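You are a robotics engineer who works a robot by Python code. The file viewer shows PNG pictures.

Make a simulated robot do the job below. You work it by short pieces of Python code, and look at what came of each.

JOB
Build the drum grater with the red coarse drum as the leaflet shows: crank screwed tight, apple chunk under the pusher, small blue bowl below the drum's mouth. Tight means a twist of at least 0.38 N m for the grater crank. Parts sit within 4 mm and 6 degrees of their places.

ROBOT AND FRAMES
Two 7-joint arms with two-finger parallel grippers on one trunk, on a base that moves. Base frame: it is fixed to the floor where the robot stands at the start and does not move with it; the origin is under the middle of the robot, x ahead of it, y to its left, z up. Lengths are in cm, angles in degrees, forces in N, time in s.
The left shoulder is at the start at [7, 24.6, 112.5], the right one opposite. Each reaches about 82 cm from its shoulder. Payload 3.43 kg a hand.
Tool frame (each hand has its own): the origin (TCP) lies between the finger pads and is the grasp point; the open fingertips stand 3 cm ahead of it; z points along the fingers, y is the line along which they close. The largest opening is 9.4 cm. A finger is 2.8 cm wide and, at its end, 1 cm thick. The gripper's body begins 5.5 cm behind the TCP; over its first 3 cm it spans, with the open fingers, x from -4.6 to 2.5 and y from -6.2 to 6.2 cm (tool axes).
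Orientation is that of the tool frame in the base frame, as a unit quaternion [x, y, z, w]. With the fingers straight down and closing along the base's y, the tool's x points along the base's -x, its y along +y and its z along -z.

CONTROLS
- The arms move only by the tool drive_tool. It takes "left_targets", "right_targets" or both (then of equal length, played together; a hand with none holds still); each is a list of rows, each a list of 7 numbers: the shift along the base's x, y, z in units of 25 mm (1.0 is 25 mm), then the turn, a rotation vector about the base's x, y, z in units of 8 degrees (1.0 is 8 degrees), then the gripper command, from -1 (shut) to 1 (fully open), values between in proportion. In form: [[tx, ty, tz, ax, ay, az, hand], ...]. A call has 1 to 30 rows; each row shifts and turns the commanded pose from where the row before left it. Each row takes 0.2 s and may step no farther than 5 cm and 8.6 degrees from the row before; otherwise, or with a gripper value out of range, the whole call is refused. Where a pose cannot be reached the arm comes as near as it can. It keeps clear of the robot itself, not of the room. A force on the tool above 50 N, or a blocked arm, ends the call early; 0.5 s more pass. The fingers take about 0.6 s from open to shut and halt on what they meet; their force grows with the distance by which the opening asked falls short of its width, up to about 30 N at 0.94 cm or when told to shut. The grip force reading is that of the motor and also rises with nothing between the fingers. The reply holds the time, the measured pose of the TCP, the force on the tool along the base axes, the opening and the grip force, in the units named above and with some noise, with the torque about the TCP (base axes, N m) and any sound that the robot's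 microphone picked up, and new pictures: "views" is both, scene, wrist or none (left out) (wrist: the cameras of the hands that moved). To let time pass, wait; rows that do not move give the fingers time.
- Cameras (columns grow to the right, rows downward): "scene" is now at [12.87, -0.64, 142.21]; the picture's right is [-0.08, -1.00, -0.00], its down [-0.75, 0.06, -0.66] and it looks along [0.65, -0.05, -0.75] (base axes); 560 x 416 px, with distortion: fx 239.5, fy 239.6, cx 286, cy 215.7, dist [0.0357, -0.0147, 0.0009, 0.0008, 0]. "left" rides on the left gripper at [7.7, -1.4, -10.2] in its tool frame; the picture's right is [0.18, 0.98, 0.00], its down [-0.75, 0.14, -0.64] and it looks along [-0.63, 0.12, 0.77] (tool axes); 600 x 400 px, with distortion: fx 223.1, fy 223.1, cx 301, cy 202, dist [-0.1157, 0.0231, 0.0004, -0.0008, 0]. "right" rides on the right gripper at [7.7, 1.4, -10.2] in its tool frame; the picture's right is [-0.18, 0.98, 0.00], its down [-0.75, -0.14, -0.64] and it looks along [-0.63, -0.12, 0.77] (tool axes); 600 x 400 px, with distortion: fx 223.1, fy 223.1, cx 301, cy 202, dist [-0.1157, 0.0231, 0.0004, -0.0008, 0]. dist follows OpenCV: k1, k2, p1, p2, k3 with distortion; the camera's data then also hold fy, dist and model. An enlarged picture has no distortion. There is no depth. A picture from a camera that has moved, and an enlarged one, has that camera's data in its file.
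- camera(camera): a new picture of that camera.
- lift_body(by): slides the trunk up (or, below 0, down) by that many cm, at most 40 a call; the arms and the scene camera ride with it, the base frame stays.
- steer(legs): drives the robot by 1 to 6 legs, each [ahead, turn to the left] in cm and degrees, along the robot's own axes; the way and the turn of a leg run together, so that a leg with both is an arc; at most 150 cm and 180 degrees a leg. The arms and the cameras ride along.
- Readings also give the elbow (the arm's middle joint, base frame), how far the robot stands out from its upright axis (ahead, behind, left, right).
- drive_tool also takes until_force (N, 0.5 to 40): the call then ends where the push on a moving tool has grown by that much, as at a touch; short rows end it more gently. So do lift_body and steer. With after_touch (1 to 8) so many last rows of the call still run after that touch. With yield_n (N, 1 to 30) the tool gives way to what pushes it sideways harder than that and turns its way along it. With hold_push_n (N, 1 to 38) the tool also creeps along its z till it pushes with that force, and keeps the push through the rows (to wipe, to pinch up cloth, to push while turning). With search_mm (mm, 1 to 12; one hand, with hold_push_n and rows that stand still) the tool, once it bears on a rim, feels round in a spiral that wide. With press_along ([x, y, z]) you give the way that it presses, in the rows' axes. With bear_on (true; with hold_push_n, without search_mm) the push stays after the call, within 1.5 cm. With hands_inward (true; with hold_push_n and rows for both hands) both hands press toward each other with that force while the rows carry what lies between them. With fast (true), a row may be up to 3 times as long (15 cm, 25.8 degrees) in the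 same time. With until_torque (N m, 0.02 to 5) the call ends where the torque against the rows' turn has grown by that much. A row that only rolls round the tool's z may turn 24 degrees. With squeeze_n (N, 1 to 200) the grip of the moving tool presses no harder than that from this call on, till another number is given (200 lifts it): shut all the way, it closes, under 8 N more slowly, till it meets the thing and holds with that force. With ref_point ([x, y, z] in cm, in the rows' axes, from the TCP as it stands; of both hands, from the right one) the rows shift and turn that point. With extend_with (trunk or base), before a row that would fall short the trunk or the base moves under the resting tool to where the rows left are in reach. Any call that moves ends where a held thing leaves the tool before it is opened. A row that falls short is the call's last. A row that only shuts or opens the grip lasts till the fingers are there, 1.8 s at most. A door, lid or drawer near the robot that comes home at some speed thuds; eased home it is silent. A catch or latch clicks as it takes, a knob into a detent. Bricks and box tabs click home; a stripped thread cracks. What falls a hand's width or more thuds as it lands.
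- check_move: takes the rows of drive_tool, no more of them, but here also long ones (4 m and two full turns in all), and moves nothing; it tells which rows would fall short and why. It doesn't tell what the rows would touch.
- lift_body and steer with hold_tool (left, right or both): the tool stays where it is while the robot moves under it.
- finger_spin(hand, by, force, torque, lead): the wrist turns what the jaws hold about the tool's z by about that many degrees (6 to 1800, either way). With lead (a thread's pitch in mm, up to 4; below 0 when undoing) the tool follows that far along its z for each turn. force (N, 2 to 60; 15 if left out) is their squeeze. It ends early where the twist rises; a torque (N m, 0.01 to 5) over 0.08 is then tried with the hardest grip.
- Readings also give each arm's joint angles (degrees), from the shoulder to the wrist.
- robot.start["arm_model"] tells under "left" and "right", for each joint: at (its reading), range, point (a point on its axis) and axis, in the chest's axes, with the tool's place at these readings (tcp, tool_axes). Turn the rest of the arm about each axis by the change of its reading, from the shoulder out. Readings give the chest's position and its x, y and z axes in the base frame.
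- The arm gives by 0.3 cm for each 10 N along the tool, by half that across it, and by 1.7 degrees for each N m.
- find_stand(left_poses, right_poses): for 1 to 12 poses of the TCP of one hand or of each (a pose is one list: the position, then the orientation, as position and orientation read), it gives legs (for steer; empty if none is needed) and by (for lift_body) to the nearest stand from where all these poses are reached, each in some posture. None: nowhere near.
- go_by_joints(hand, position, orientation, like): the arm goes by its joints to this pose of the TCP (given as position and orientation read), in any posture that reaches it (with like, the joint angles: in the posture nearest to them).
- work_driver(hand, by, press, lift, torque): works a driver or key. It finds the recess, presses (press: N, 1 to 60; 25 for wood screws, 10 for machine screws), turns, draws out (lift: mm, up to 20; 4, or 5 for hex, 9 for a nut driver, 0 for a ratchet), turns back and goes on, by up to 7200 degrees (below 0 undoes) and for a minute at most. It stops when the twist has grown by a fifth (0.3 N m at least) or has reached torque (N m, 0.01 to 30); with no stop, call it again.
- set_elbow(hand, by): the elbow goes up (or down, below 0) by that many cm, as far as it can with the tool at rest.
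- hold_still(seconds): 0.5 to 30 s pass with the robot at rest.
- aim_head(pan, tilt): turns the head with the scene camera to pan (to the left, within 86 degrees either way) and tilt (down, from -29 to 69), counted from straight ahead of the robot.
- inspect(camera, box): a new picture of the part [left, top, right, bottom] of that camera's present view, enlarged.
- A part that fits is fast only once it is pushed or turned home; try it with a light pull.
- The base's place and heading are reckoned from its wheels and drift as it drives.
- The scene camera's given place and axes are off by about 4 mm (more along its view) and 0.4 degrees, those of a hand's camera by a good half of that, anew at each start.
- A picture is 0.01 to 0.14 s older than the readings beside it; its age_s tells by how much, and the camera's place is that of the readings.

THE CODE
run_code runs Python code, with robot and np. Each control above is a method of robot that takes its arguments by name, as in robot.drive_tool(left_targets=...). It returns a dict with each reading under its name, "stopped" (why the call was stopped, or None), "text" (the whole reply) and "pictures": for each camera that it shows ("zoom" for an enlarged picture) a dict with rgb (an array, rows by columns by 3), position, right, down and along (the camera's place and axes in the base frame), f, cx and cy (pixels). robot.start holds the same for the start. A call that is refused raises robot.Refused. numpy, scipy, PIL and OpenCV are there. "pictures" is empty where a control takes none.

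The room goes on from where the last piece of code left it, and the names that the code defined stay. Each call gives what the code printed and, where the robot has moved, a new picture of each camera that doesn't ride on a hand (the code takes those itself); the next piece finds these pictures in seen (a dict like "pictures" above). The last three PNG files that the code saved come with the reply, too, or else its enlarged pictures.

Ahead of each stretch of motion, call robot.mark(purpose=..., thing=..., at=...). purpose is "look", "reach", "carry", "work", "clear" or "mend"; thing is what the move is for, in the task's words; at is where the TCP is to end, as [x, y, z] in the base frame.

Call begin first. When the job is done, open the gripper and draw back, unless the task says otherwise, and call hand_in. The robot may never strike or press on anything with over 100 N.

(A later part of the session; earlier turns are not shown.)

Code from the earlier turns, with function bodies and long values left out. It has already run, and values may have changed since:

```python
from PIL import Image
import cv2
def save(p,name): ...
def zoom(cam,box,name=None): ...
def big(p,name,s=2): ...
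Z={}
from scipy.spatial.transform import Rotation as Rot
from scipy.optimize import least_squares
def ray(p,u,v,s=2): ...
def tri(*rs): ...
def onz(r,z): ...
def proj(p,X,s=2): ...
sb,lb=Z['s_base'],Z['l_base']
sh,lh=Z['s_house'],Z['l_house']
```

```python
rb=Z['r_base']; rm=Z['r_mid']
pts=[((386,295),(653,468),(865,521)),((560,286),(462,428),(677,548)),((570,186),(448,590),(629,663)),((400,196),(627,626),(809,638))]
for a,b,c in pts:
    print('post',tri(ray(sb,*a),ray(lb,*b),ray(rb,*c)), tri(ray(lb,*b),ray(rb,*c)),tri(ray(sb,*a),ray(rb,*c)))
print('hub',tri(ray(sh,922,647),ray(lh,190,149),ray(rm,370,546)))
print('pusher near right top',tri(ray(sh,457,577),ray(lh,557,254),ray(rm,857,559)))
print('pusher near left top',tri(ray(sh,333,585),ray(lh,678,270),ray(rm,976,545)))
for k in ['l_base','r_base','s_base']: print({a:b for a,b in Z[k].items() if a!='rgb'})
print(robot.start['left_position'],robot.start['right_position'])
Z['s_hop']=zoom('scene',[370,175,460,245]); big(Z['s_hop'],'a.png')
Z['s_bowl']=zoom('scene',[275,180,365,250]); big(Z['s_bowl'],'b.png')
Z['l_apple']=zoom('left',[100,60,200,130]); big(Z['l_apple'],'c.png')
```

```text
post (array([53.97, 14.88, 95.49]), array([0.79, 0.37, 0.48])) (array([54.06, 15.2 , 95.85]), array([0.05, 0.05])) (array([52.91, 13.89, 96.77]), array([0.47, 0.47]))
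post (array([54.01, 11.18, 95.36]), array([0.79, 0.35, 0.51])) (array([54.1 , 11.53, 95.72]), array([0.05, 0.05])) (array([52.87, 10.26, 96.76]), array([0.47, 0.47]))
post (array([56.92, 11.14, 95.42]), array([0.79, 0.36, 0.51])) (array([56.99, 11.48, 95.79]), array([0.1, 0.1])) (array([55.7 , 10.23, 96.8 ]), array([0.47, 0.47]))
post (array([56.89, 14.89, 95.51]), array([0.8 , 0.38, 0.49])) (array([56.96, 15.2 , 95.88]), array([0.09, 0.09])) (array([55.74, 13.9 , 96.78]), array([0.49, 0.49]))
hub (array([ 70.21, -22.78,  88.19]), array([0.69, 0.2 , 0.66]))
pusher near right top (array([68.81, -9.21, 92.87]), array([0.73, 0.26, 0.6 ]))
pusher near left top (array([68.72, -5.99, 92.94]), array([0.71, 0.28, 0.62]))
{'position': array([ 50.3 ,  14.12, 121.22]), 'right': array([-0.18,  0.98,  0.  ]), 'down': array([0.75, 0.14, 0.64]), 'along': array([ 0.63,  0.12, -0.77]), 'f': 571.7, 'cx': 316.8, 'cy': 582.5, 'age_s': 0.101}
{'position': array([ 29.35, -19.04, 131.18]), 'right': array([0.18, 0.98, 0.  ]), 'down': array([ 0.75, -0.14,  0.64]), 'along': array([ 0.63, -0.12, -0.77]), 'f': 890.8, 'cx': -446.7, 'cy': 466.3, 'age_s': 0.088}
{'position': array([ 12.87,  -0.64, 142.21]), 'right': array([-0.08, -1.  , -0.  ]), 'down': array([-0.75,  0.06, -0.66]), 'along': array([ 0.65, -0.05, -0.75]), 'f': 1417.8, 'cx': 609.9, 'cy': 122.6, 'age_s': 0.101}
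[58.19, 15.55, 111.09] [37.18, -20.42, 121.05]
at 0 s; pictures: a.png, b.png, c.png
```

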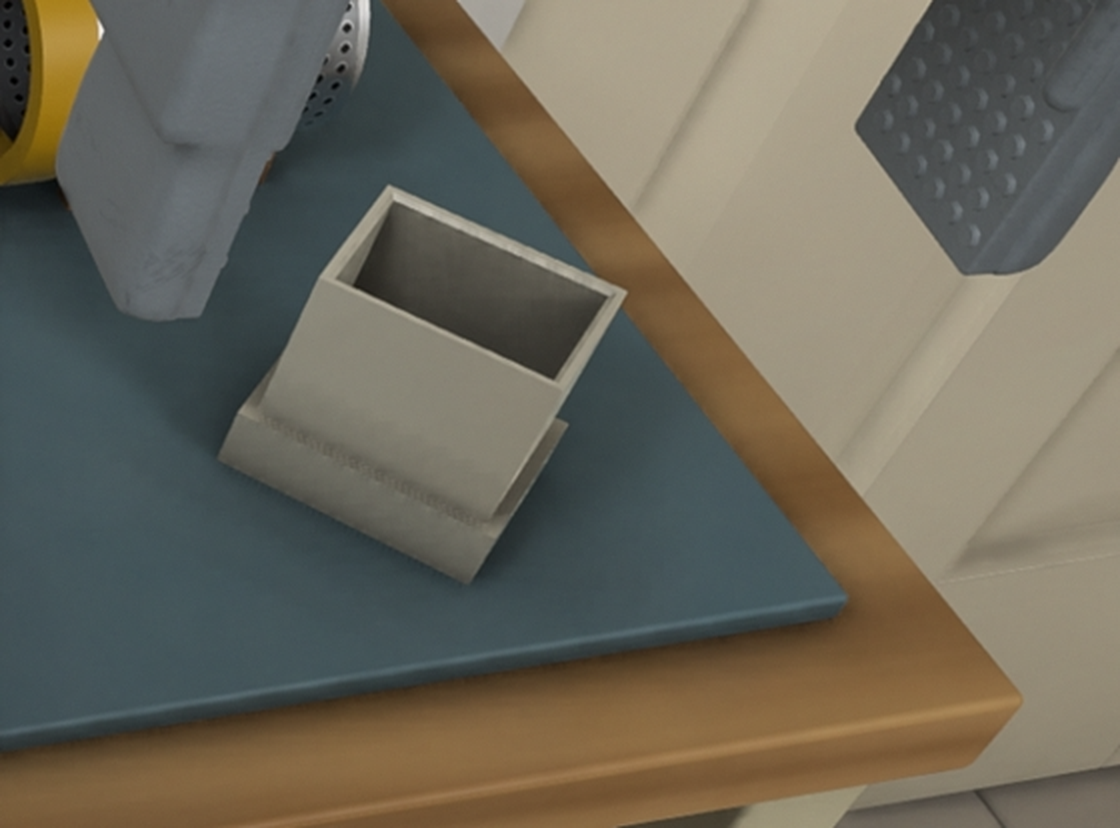

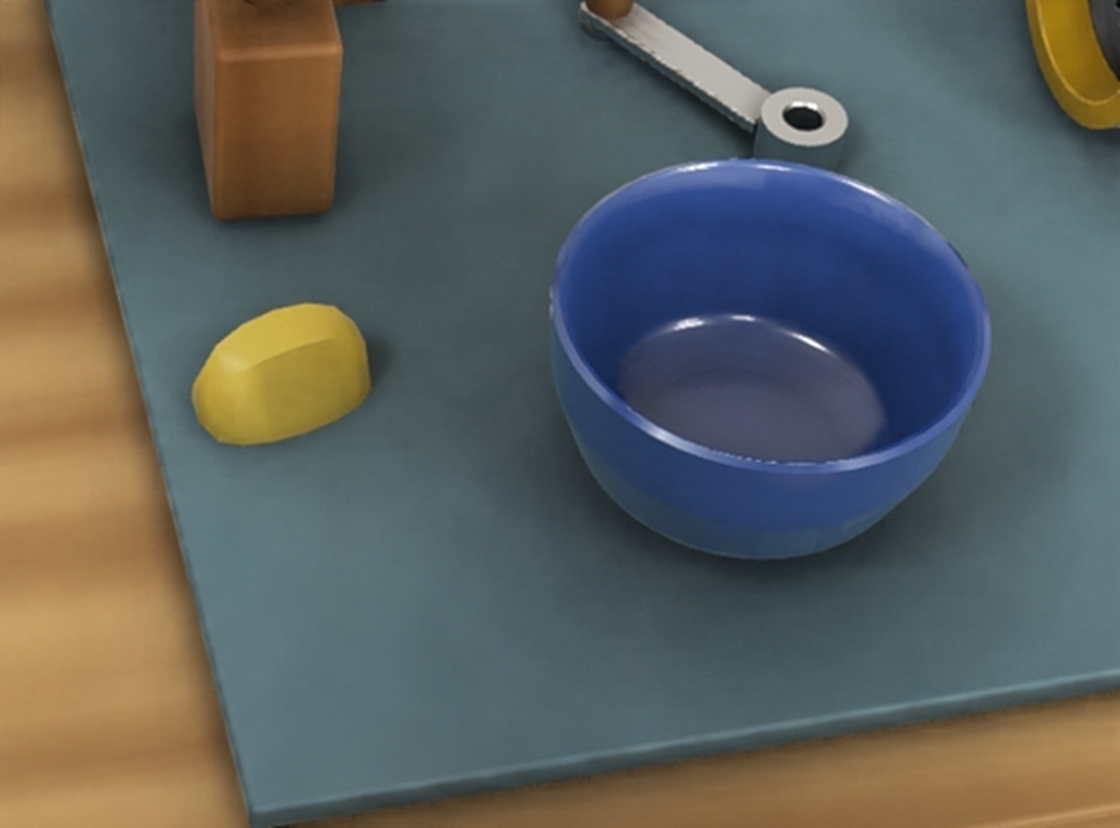

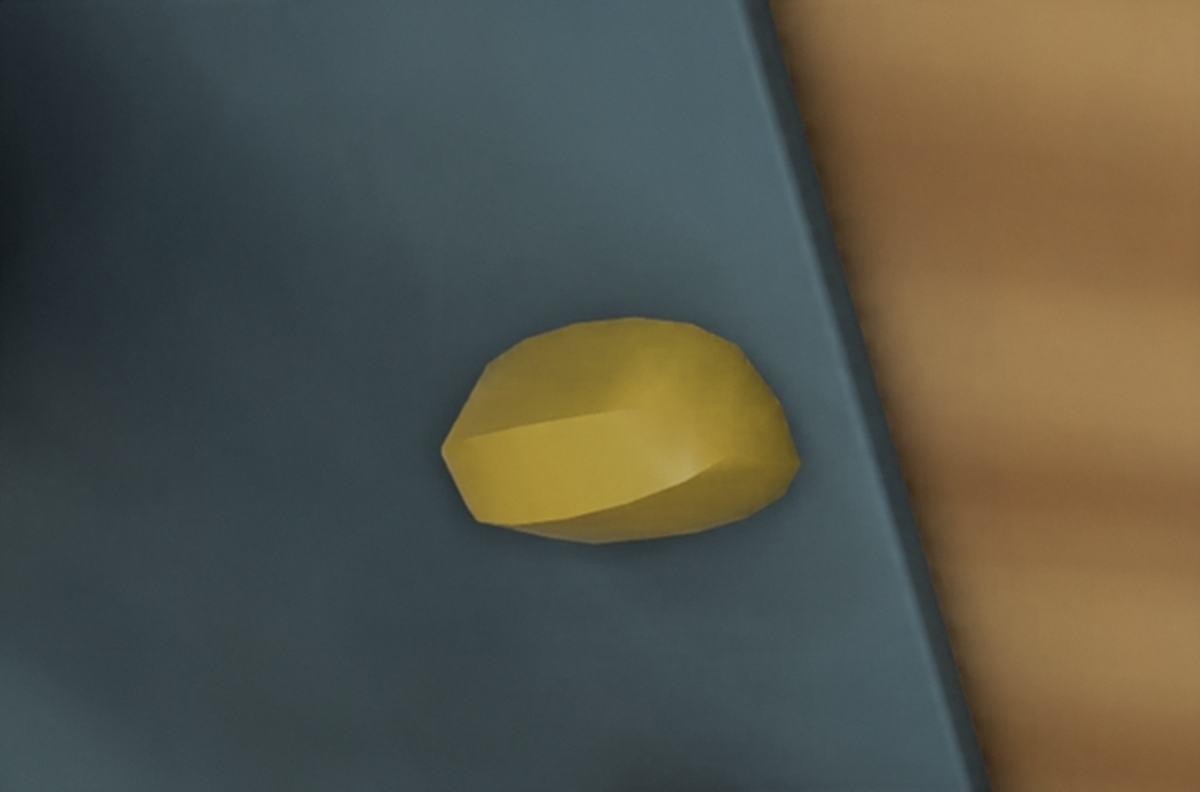

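```python
for i in range(3):
    r=robot.camera(camera='left'); p=r['pictures']['left']; print([ (k,np.round(p[k],4).tolist()) for k in ['position','right','down','along']])
print(r.keys(), p.keys())
Z['s_rg']=zoom('scene',[365,100,525,215]); big(Z['s_rg'],'a.png')
Z['s_lg']=zoom('scene',[145,115,240,185]); big(Z['s_lg'],'b.png')
Z['r_g']=zoom('right',[120,100,500,330]); big(Z['r_g'],'c.png')
```

```text
[('position', [50.3, 14.12, 121.22]), ('right', [-0.1836, 0.983, 0.0013]), ('down', [0.7532, 0.1399, 0.6428]), ('along', [0.6317, 0.119, -0.7661])]
[('position', [50.3, 14.12, 121.22]), ('right', [-0.1836, 0.983, 0.0013]), ('down', [0.7532, 0.1399, 0.6428]), ('along', [0.6317, 0.119, -0.7661])]
[('position', [50.3, 14.12, 121.22]), ('right', [-0.1836, 0.983, 0.0013]), ('down', [0.7532, 0.1399, 0.6428]), ('along', [0.6317, 0.119, -0.7661])]
dict_keys(['stopped', 'text', 'taken', 'pictures']) dict_keys(['position', 'right', 'down', 'along', 'f', 'cx', 'cy', 'fy', 'dist', 'model', 'age_s', 'rgb'])
at 0 s; pictures: a.png, b.png, c.png
```

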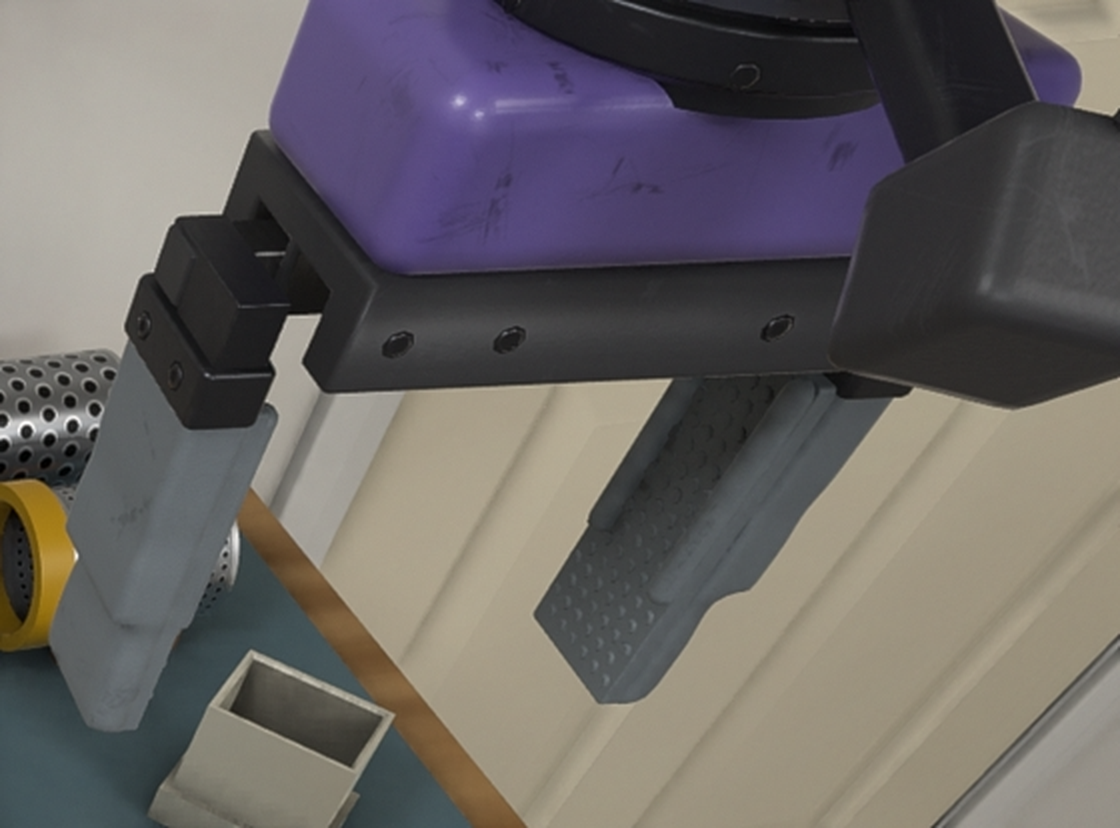

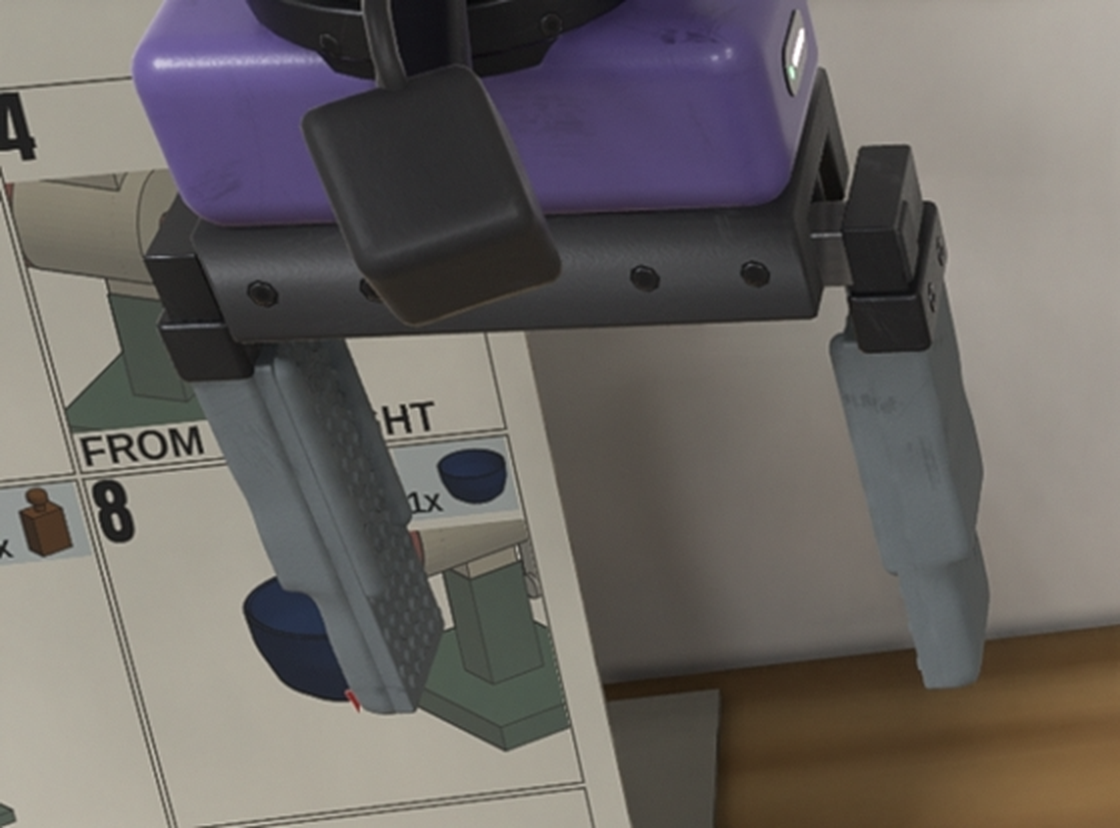

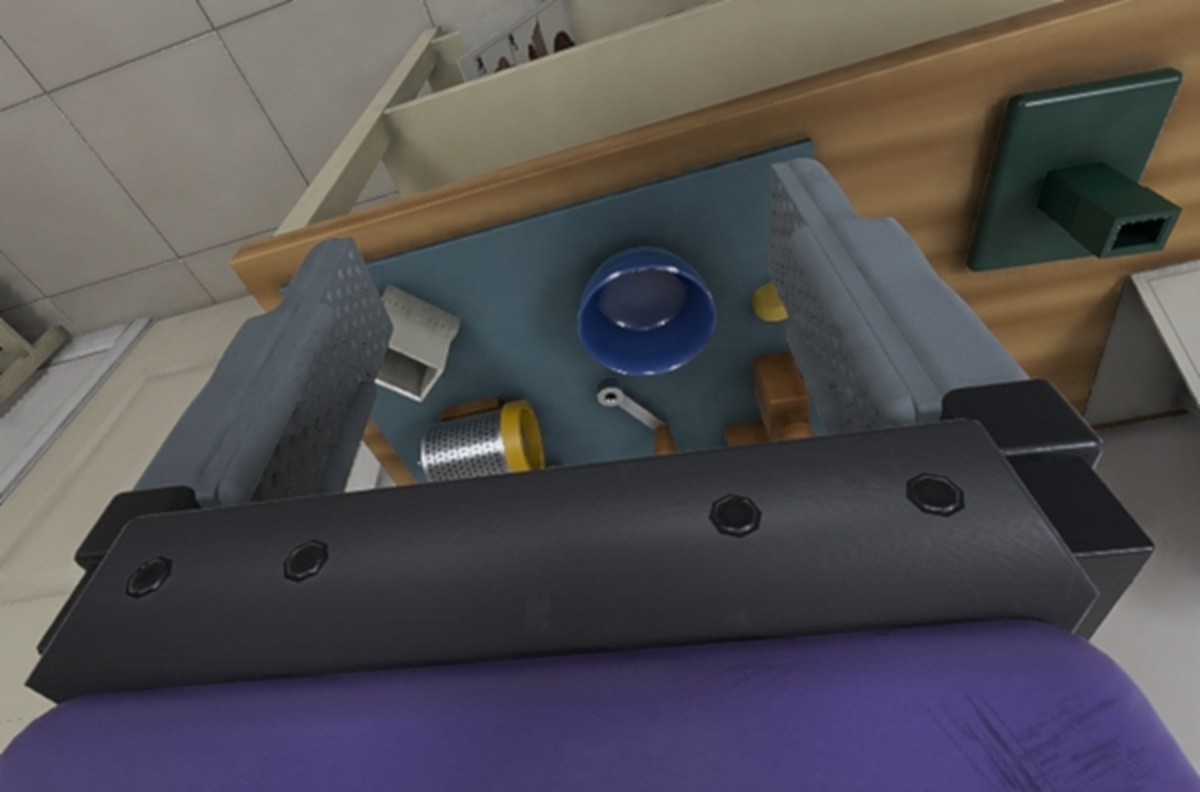

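```python
Z['l_g']=zoom('left',[100,100,480,330]); big(Z['l_g'],'a.png')
Z['s_floor']=zoom('scene',[130,240,400,416]); big(Z['s_floor'],'b.png')
Z['r_lg']=zoom('right',[480,150,600,320]); big(Z['r_lg'],'c.png')
```

```text
at 0 s; pictures: a.png, b.png, c.png
```

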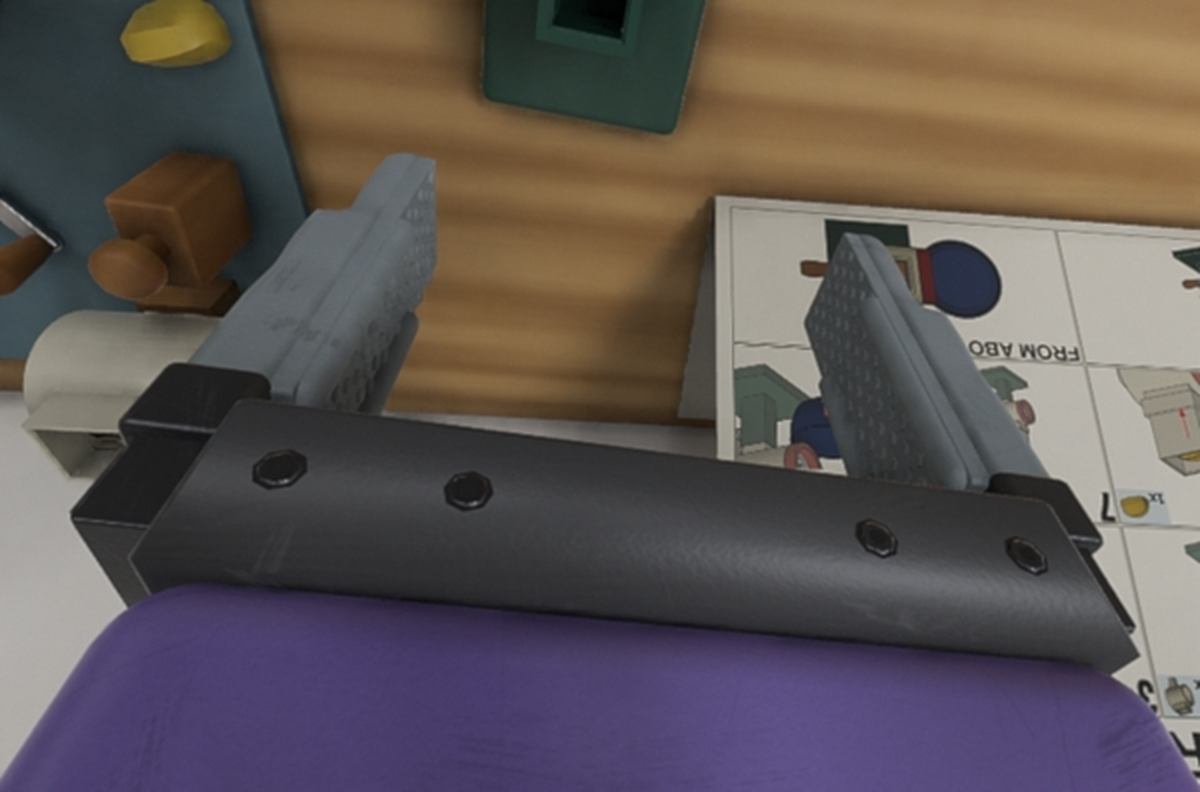

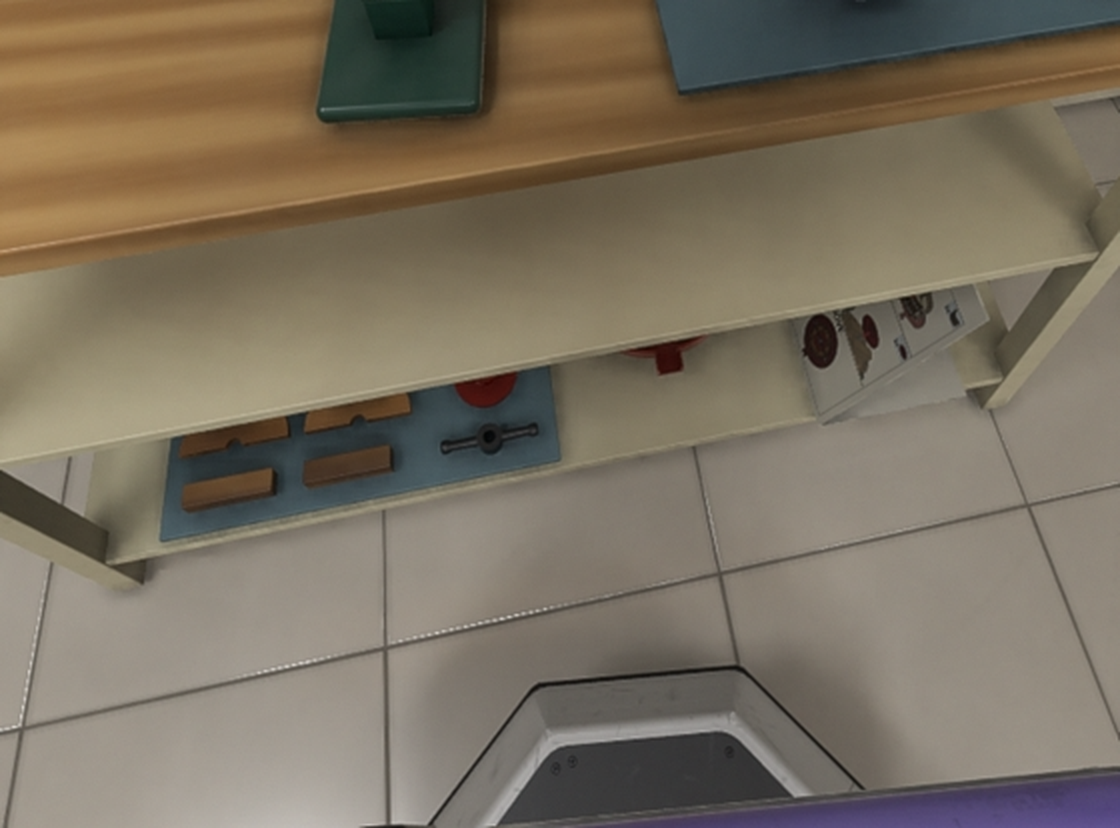

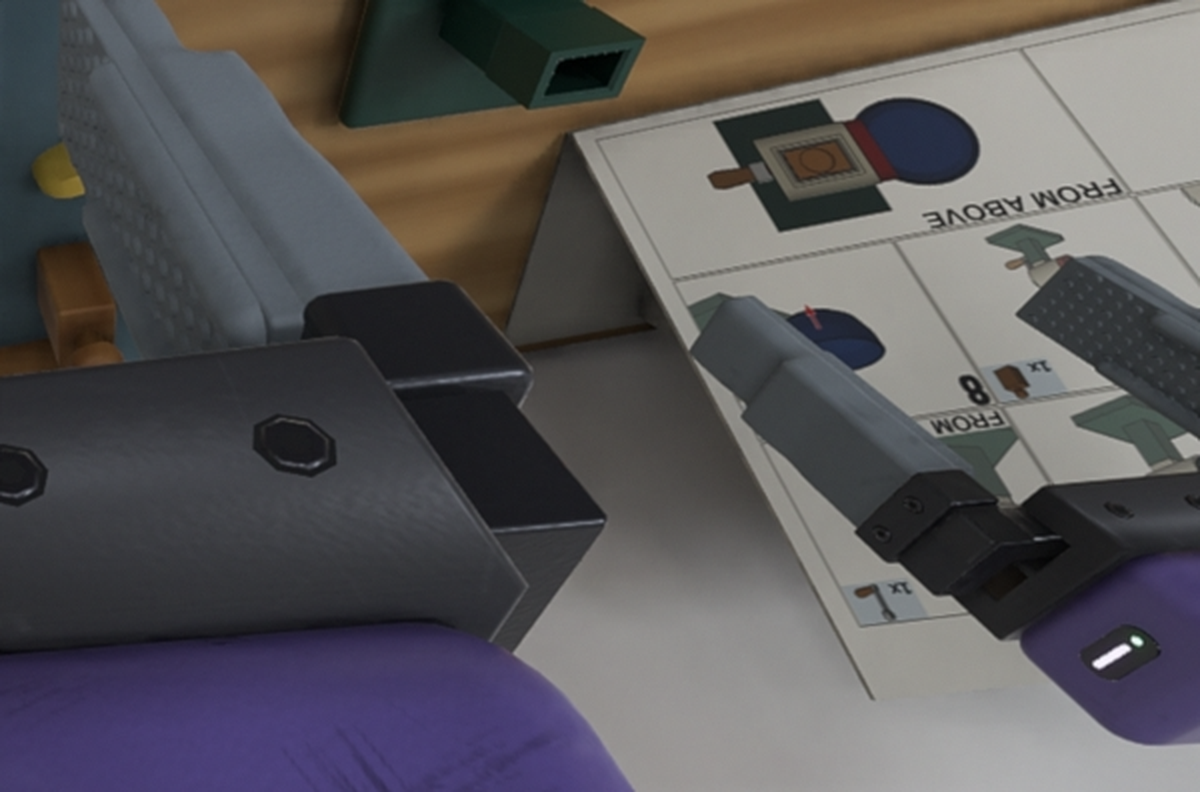

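```python
CAL={c:np.zeros(6) for c in 'slr'}
def campose(key,cal=None):
    p=Z[key]; c=(cal or CAL)[key[0]]
    R=np.stack([p['right'],p['down'],p['along']],1).astype(float)
    o=np.array(p['position'],float)+R@c[:3]
    return o,R@Rot.from_rotvec(np.radians(c[3:])).as_matrix()
def ray(key,u,v,s=2):
    p=Z[key]; o,R=campose(key)
    d=R@np.array([(u/s-p['cx'])/p['f'],(v/s-p['cy'])/p['f'],1]); return o,d/np.linalg.norm(d)
def proj(key,X,s=2,cal=None):
    p=Z[key]; o,R=campose(key,cal); Y=(np.atleast_2d(X)-o)@R
    return np.stack([(Y[:,0]/Y[:,2]*p['f']+p['cx'])*s,(Y[:,1]/Y[:,2]*p['f']+p['cy'])*s],1)
W={
'p1':[('s_base',386,295),('l_base',653,468),('r_base',865,521)],
'p2':[('s_base',560,286),('l_base',462,428),('r_base',677,548)],
'p3':[('s_base',570,186),('l_base',448,590),('r_base',629,663)],
'p4':[('s_base',400,196),('l_base',627,626),('r_base',809,638)],
'hub':[('s_house',922,647),('l_house',190,149),('r_mid',370,546)],
'pu1':[('s_house',457,577),('l_house',557,254),('r_mid',857,559)],
'pu2':[('s_house',333,585),('l_house',678,270),('r_mid',976,545)],
'knob':[('s_house',746,406),('l_house',335,403)],
'ch':[('s_house',505,140),('l_house',412,650)],
'ch2':[('s_house',467,58),('l_house',492,746)],
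'lf':[('s_base',258,186),('l_g',715,196),('r_base',720,709)],
'lf2':[('s_base',217,164),('l_g',732,208),('r_base',765,724)],
'h1':[('s_hop',321,277),('r_hop',543,377)],
'h2':[('s_hop',389,185),('r_hop',473,474)],
'h3':[('s_hop',219,458),('r_hop',596,221)],
'h4':[('s_hop',470,584),('r_hop',378,114)],
'm1':[('s_hop',846,598),('r_hop',43,130)],
'm2':[('s_bowl',253,808),('r_g',810,142)],
}
Rd=np.diag([-1.,1,-1])
TL=(np.array([58.0,15.57,111.08]),Rd); TR=(np.array([37.09,-20.46,120.97]),Rd)
TF=[('r_g',TR,'A',935,494),('r_g',TR,'B',736,514),('r_g',TR,'C',305,560),('r_g',TR,'D',148,576),
('s_rg',TR,'A',398,344),('s_rg',TR,'B',510,339),('s_rg',TR,'C',778,327),
('l_g',TL,'A',1026,555),('l_g',TL,'B',877,538),('l_g',TL,'C',468,491),('l_g',TL,'D',279,469),
('s_lg',TL,'A',262,294),('s_lg',TL,'C',645,278),('s_lg',TL,'D',755,273),('r_lg',TL,'D',1118,510),
('r_g',TR,'fm',392,325),('s_rg',TR,'fm',534,615),('l_g',TL,'fp',805,322),('s_lg',TL,'fp',443,625),('r_lg',TL,'fp',1018,315)]
def feat(n,g):
    sx,y1,y2,sz,tx,ty,tz=g
    return np.array({'A':(sx,y2,sz),'B':(sx,y1,sz),'C':(sx,-y1,sz),'D':(sx,-y2,sz),'fm':(tx,-ty,tz),'fp':(tx,ty,tz)}[n])
def BA(verbose=True,extra=None):
    names=list(W)
    X0=np.concatenate([tri(*[ray(*o) for o in W[n]])[0] for n in names])
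    x0=np.concatenate([CAL['s'],CAL['l'],CAL['r'],[2,2.3,4.3,-6.5,-1.2,4.7,3],X0])
    def f(x):
        cal={'s':x[:6],'l':x[6:12],'r':x[12:18]}; g=x[18:25]; X=x[25:].reshape(-1,3); res=[]
        def e(k,P,u,v):
            dist=np.linalg.norm(P-Z[k]['position']); sig=np.hypot(2.0,0.03/dist*Z[k]['f']*2)
            return (proj(k,P,cal=cal)[0]-[u,v])/sig
        for n,P in zip(names,X):
            for k,u,v in W[n]: res+=list(e(k,P,u,v))
        for k,T,n,u,v in TF: res+=list(e(k,T[0]+T[1]@feat(n,g),u,v))
        res+=list(x[:6]/[.4,.4,.8,.4,.4,.4])+list(x[6:12]/[.22,.22,.4,.22,.22,.22])+list(x[12:18]/[.22,.22,.4,.22,.22,.22])
        res+=[(g[4]+1.25)/.15,(g[5]-4.7)/.07,(g[6]-2.95)/.1]
        D=dict(zip(names,X))
        res+=[(D['m1'][2]-D['m2'][2])/.1,(D['h3'][2]-D['m1'][2])/.1,(D['p1'][2]-D['p3'][2])/.03]
        if extra: res+=extra(D)
        return np.array(res)
    s=least_squares(f,x0,loss='soft_l1')
    x=s.x; CAL.update({'s':x[:6],'l':x[6:12],'r':x[12:18]})
    sd=np.sqrt(np.diag(np.linalg.inv(s.jac.T@s.jac)))
    if verbose:
        print(CAL,'\nsd',sd[:18],'\n',x[18:25],'cost',s.cost,len(s.fun),np.abs(s.fun).max())
        for n,P,q in zip(names,x[25:].reshape(-1,3),sd[25:].reshape(-1,3)): print(n,P,q)
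    return dict(zip(names,x[25:].reshape(-1,3))),x[18:25]
PW,GF=BA()
```

```text
{'s': array([-0.55,  0.13, -0.33,  0.44, -0.29, -0.2 ]), 'l': array([-0.01,  0.08, -0.12,  0.04,  0.11, -0.24]), 'r': array([ 0.13, -0.06,  0.28,  0.26, -0.24, -0.22])} 
sd [0.09 0.14 0.14 0.14 0.09 0.08 0.04 0.1  0.14 0.16 0.15 0.15 0.03 0.1  0.14 0.15 0.06 0.08] 
 [ 2.46  2.17  3.94 -6.41 -1.24  4.76  2.94] cost 11.419024777244527 154 1.5329471041128675
p1 [54.11 15.22 95.19] [0.14 0.06 0.12]
p2 [54.13 11.46 95.16] [0.14 0.05 0.13]
p3 [57.07 11.45 95.19] [0.15 0.05 0.12]
p4 [57.09 15.26 95.16] [0.15 0.06 0.13]
hub [ 70.26 -22.44  88.38] [0.23 0.09 0.21]
pu1 [68.92 -8.93 92.94] [0.19 0.06 0.17]
pu2 [68.82 -5.71 92.97] [0.19 0.07 0.17]
knob [ 76.1  -17.98  92.49] [0.26 0.11 0.22]
ch [ 77.56 -10.86 100.5 ] [0.25 0.09 0.19]
ch2 [ 81.75 -10.35 100.43] [0.28 0.1  0.2 ]
lf [65.87 21.91 86.57] [0.2  0.12 0.19]
lf2 [66.26 22.93 87.07] [0.2  0.13 0.19]
h1 [ 60.13 -34.85  93.39] [0.39 0.23 0.41]
h2 [ 63.28 -37.85  93.3 ] [0.46 0.28 0.45]
h3 [ 60.17 -34.39  86.69] [0.31 0.18 0.34]
h4 [ 55.41 -39.14  86.86] [0.38 0.29 0.49]
m1 [ 54.38 -48.55  86.66] [0.29 0.26 0.33]
m2 [49.51 -4.93 86.65] [0.24 0.07 0.33]
at 0 s; pictures: none, as the robot has not moved
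```

```python
zt=86.25; zm=86.7
print('front edge',onz(ray('s_floor',10,250),zt),onz(ray('s_floor',600,160),zt),onz(ray('s_hop',1020,697),zt))
print('back edge',onz(ray('s_house',0,358),zt),onz(ray('s_house',1020,240),zt),onz(ray('l_drum',820,747),zt),onz(ray('l_g',660,424),zt))
print('mat back',onz(ray('s_house',135,405),zm))
for z in (5,15,25,35): print('base front',onz(ray('s_floor',536,686),z),onz(ray('s_floor',740,667),z))
print('legs',onz(ray('s_floor',142,586),0),onz(ray('s_floor',990,408),0))
print('low leaflet',[onz(ray('s_floor',822,424),z) for z in (10,15,20)])
print('chute top',[onz(ray('s_house',*q),100.47) for q in [(283,166),(505,140),(467,58),(255,78)]])
print('chute inner',[onz(ray('s_house',*q),100.47) for q in [(292,160),(494,137),(461,66),(266,85)]])
print('socket chamfer',[onz(ray('l_base',*q),95.17) for q in [(484,455),(629,486),(611,599),(471,570)]])
print('socket in',[onz(ray('l_base',*q),95.0) for q in [(496,465),(619,491),(604,591),(480,565)]])
print('hopper top',[onz(ray('s_hop',*q),93.35) for q in [(321,277),(389,185),(627,291),(561,389)]])
print('hopper in',[onz(ray('s_hop',*q),93.35) for q in [(337,277),(394,201),(610,295),(555,379)]])
print('leaflet top right',tri(ray('r_lg',872,699),ray('s_lg',492,100)))
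# circles
def fitcirc(obs,c0,r0,yaw0=6.4,fixyaw=True):
    def f(x):
        yaw=np.radians(yaw0 if fixyaw else x[4]); n=np.array([-np.sin(yaw),np.cos(yaw),0]); e1=np.array([np.cos(yaw),np.sin(yaw),0])
        t=np.linspace(0,2*np.pi,1440); P=x[:3]+x[3]*(np.outer(np.cos(t),e1)+np.outer(np.sin(t),[0,0,1]))
        res=[]
        for k,pts in obs.items():
            q=proj(k,P)
            for p_ in pts:
                i=np.argmin(np.linalg.norm(q[:-1]-p_,axis=1)); d=q[i+1]-q[i]; d/=np.linalg.norm(d); w=p_-q[i]; res.append(d[0]*w[1]-d[1]*w[0])
        return np.array(res)
    s=least_squares(f,np.r_[c0,r0,yaw0],diff_step=1e-4); return s.x,np.abs(s.fun).max()
print('red ring',fitcirc({'s_drum':[(201,290),(212,215),(245,181),(280,215),(298,280),(298,370),(262,437),(220,385)],'l_drum':[(562,590),(520,500),(400,450),(280,485),(218,585),(260,680),(380,727),(510,685)]},[80,-32,90],3.3,fixyaw=False))
print('red ring in',fitcirc({'s_drum':[(211,290),(250,203),(290,280),(263,414)],'l_drum':[(532,595),(395,478),(252,590),(385,700)]},[80,-32,90],2.6))
print('housing mouth',fitcirc({'s_house':[(202,225),(213,159),(238,230),(252,350),(245,442),(214,335)]},[79.2,-3,95.5],3.5))
```

```text
front edge [41.43 35.64 86.25] [44.81  0.56 86.25] [ 51.33 -51.62  86.25]
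back edge [88.4   3.36 86.25] [ 92.33 -31.14  86.25] [ 91.85 -26.2   86.25] [86.2  22.88 86.25]
mat back [85.04 -0.89 86.7 ]
base front [26.19 11.42  5.  ] [ 26.22 -11.38   5.  ]
base front [25.2  10.58 15.  ] [ 25.23 -10.56  15.  ]
base front [24.21  9.75 25.  ] [24.24 -9.74 25.  ]
base front [23.22  8.91 35.  ] [23.25 -8.91 35.  ]
legs [40.12 59.59  0.  ] [ 52.63 -49.32   0.  ]
low leaflet [array([ 49.52, -24.49,  10.  ]), array([ 48.13, -23.56,  15.  ]), array([ 46.73, -22.64,  20.  ])]
chute top [array([ 76.85,  -4.94, 100.47]), array([ 77.61, -10.87, 100.47]), array([ 81.65, -10.34, 100.47]), array([ 81.1 ,  -4.51, 100.47])]
chute inner [array([ 77.11,  -5.2 , 100.47]), array([ 77.77, -10.59, 100.47]), array([ 81.27, -10.13, 100.47]), array([ 80.73,  -4.78, 100.47])]
socket chamfer [array([54.51, 11.92, 95.17]), array([54.5 , 14.82, 95.17]), array([56.61, 14.83, 95.17]), array([56.61, 11.87, 95.17])]
socket in [array([54.66, 12.16, 95.  ]), array([54.65, 14.64, 95.  ]), array([56.53, 14.66, 95.  ]), array([56.52, 12.03, 95.  ])]
hopper top [array([ 60.12, -34.88,  93.35]), array([ 63.22, -37.81,  93.35]), array([ 59.08, -42.13,  93.35]), array([ 56.01, -39.13,  93.35])]
hopper in [array([ 60.09, -35.27,  93.35]), array([ 62.64, -37.71,  93.35]), array([ 58.98, -41.66,  93.35]), array([ 56.34, -39.13,  93.35])]
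leaflet top right (array([ 76.73,  21.43, 111.99]), array([1.96, 1.96]))
red ring (array([ 81.53, -28.98,  91.26,   3.76,   5.27]), np.float64(6.386661158439149))
red ring in (array([ 81.51, -29.02,  91.28,   3.06,   6.4 ]), np.float64(2.6273779873074528))
housing mouth (array([109.81,  -5.16,  72.66,   5.71,   6.4 ]), np.float64(2.195729072066031))
at 0 s; pictures: none, as the robot has not moved
```

```python
def Rz(a): return Rot.from_euler('z',a,degrees=True).as_matrix()
def Ry(a): return Rot.from_euler('y',a,degrees=True).as_matrix()
def Rx(a): return Rot.from_euler('x',a,degrees=True).as_matrix()
def circ(c,R,r,n=720):  # circle in local xz plane
    t=np.linspace(0,2*np.pi,n); return c+r*(np.outer(np.cos(t),R[:,0])+np.outer(np.sin(t),R[:,2]))
def curve_res(k,P,pts):
    q=proj(k,P); res=[]
    for p_ in pts:
        p_=np.array(p_,float)
        i=np.argmin(np.linalg.norm(q[:-1]-p_,axis=1)); d=q[i+1]-q[i]; d/=np.linalg.norm(d); w=p_-q[i]; res.append(d[0]*w[1]-d[1]*w[0])
    return res
def overlay(k,curves,name,s=2):
    im=np.asarray(Z[k]['rgb']).astype(np.uint8); im=cv2.resize(im,None,fx=s,fy=s,interpolation=cv2.INTER_LANCZOS4).copy()
    for P in curves:
        q=(proj(k,np.array(P),s)*16).astype(np.int32)
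        if len(q)==1: cv2.circle(im,tuple(int(a) for a in q[0]),48,(255,0,255),1,cv2.LINE_AA,4)
        else: cv2.polylines(im,[q],False,(255,0,255),1,cv2.LINE_AA,4)
    Image.fromarray(im).save(name)
def rect(c,R,a,b): return np.array([c+R@np.array([sx*a/2,sy*b/2,0]) for sx,sy in [(-1,1),(-1,-1),(1,-1),(1,1),(-1,1)]])
Hc=np.array([79.3,-7.67,100.47]); RH=Rz(6.4)
def f(x):
    dz,r,y1,y2=x
    return curve_res('s_house',circ(Hc+RH@[0,y1,dz],RH,r),[(202,225),(213,159),(238,230),(252,350),(245,442),(214,335)])+curve_res('s_house',circ(Hc+RH@[0,y2,dz],RH,r),[(527,129),(553,190),(567,290),(555,398)])+curve_res('l_house',circ(Hc+RH@[0,y2,dz],RH,r),[(412,570),(440,492),(495,450)])
s=least_squares(f,[-5,3.8,4.3,-4.3],diff_step=1e-3); print(s.x,s.fun)
dz,r,y1,y2=s.x
print('block bottom near right',onz(ray('s_house',513,531),zm), onz(ray('r_mid',716,639),zm), onz(ray('l_house',782,394),zm))
print('block top near right',tri(ray('s_house',518,445),ray('l_house',607,447)))
overlay('s_house',[circ(Hc+RH@[0,y1,dz],RH,r),circ(Hc+RH@[0,y2,dz],RH,r),rect(Hc,RH,4.2,5.9)],'a.png')
# rectify the leaflet's top view
Z['s_top']=zoom('scene',[125,175,205,222]); big(Z['s_top'],'b.png')
Z['s_p2']=zoom('scene',[65,120,115,170]); big(Z['s_p2'],'c.png')
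```

```text
[-5.61  3.92  4.17 -4.59] [-1.75  1.07 -1.48 -1.03  1.32  0.52  1.78  1.3   0.23  0.7  -1.75 -1.63 -0.73]
block bottom near right [ 78.07 -11.98  86.7 ] [ 78.19 -11.84  86.7 ] [77.61 -7.66 86.7 ]
block top near right (array([ 78.36, -12.02,  89.94]), array([0.18, 0.18]))
at 0 s; pictures: a.png, b.png, c.png
```

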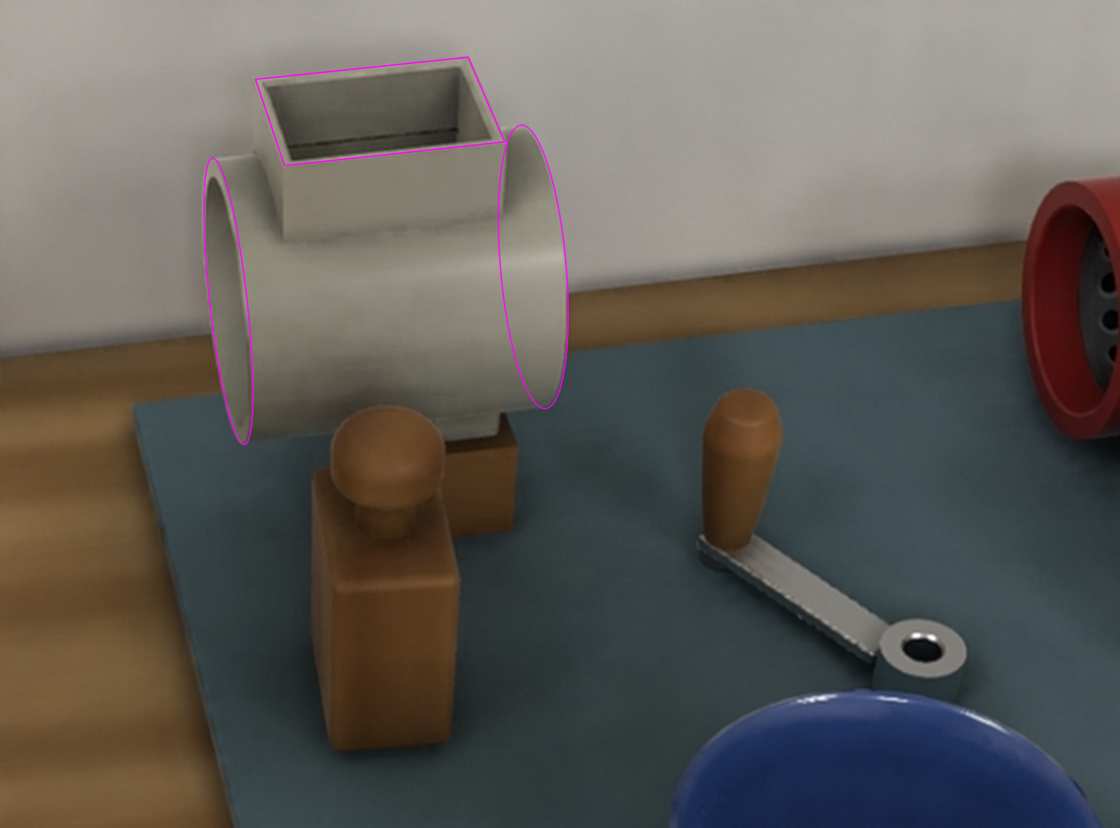

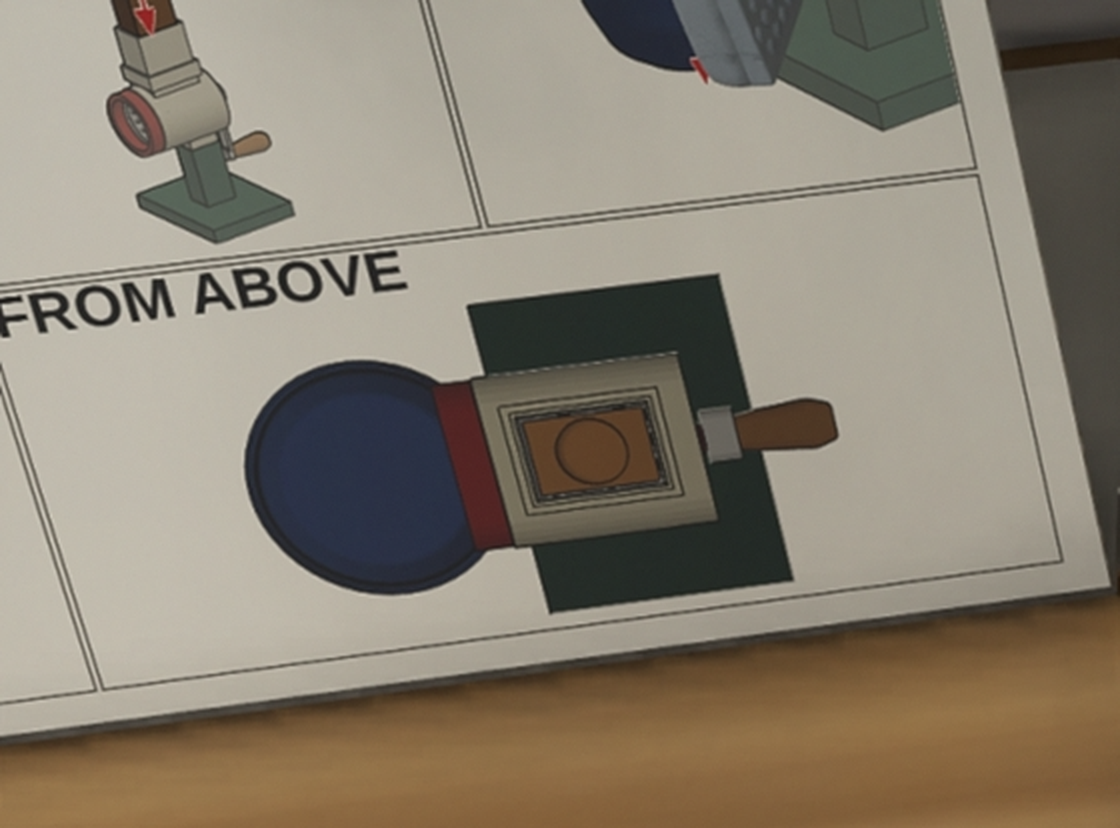

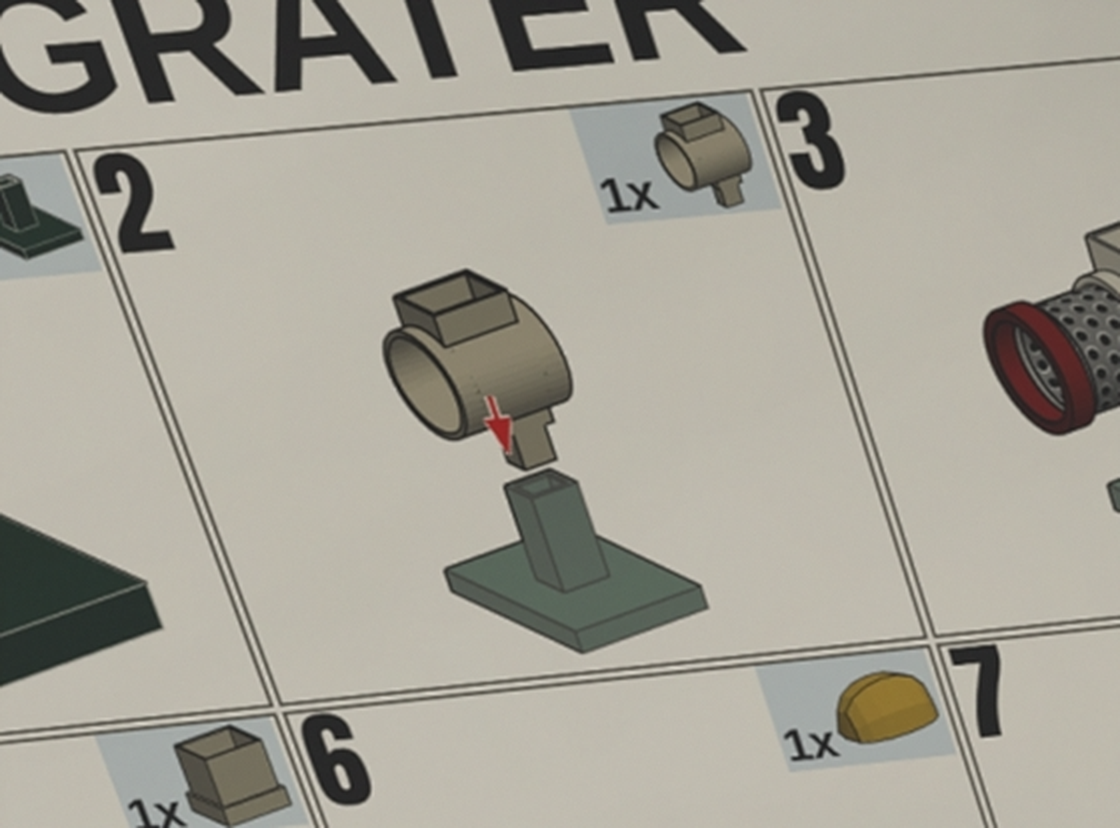

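```python
for z in (86.25,87.0,87.6):
    print(z,[onz(ray('l_base',*q),z) for q in [(357,400),(782,430),(600,92),(540,737)]])
print('post foot',tri(ray('s_base',611,485),ray('r_base',483,411),ray('l_base',495,388)),tri(ray('s_base',455,494),ray('r_base',638,386)))
def fith(obs,x0):
    def f(x):
        P=circ(x[:3],Rx(90),x[3]); return sum([curve_res(k,P,pts) for k,pts in obs.items()],[])
    s=least_squares(f,x0,diff_step=1e-4); return s.x,np.abs(s.fun).max()
print('bowl rim',fith({'s_bowl':[(555,290),(620,190),(750,161),(900,208),(988,335),(930,435),(800,467),(640,422)],'r_mid':[(275,325),(350,197),(490,151),(630,192),(687,300),(620,422),(470,478),(330,431)]},[59,-19,92,5.5]))
Hm=cv2.getPerspectiveTransform(np.float32([(467,305),(719,274),(793,580),(550,613)])/2,np.float32([(600,100),(1000,100),(1000,700),(600,700)]))
im=cv2.warpPerspective(np.asarray(Z['s_top']['rgb']).astype(np.uint8),Hm,(1250,800),flags=cv2.INTER_CUBIC); Image.fromarray(im).save('a.png')
```

```text
86.25 [array([55.35,  7.85, 86.25]), array([53.93, 18.74, 86.25]), array([48.49, 13.  , 86.25]), array([62.99, 13.64, 86.25])]
87.0 [array([55.24,  7.98, 87.  ]), array([53.85, 18.64, 87.  ]), array([48.53, 13.02, 87.  ]), array([62.72, 13.65, 87.  ])]
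87.6 [array([55.16,  8.09, 87.6 ]), array([53.79, 18.56, 87.6 ]), array([48.56, 13.04, 87.6 ]), array([62.5 , 13.65, 87.6 ])]
post foot (array([54.18, 11.49, 87.83]), array([0.04, 0.05, 0.09])) (array([54.25, 15.25, 87.68]), array([0.02, 0.02]))
bowl rim (array([ 59.19, -18.35,  92.45,   5.16]), np.float64(2.617677760320432))
at 0 s; pictures: a.png
```

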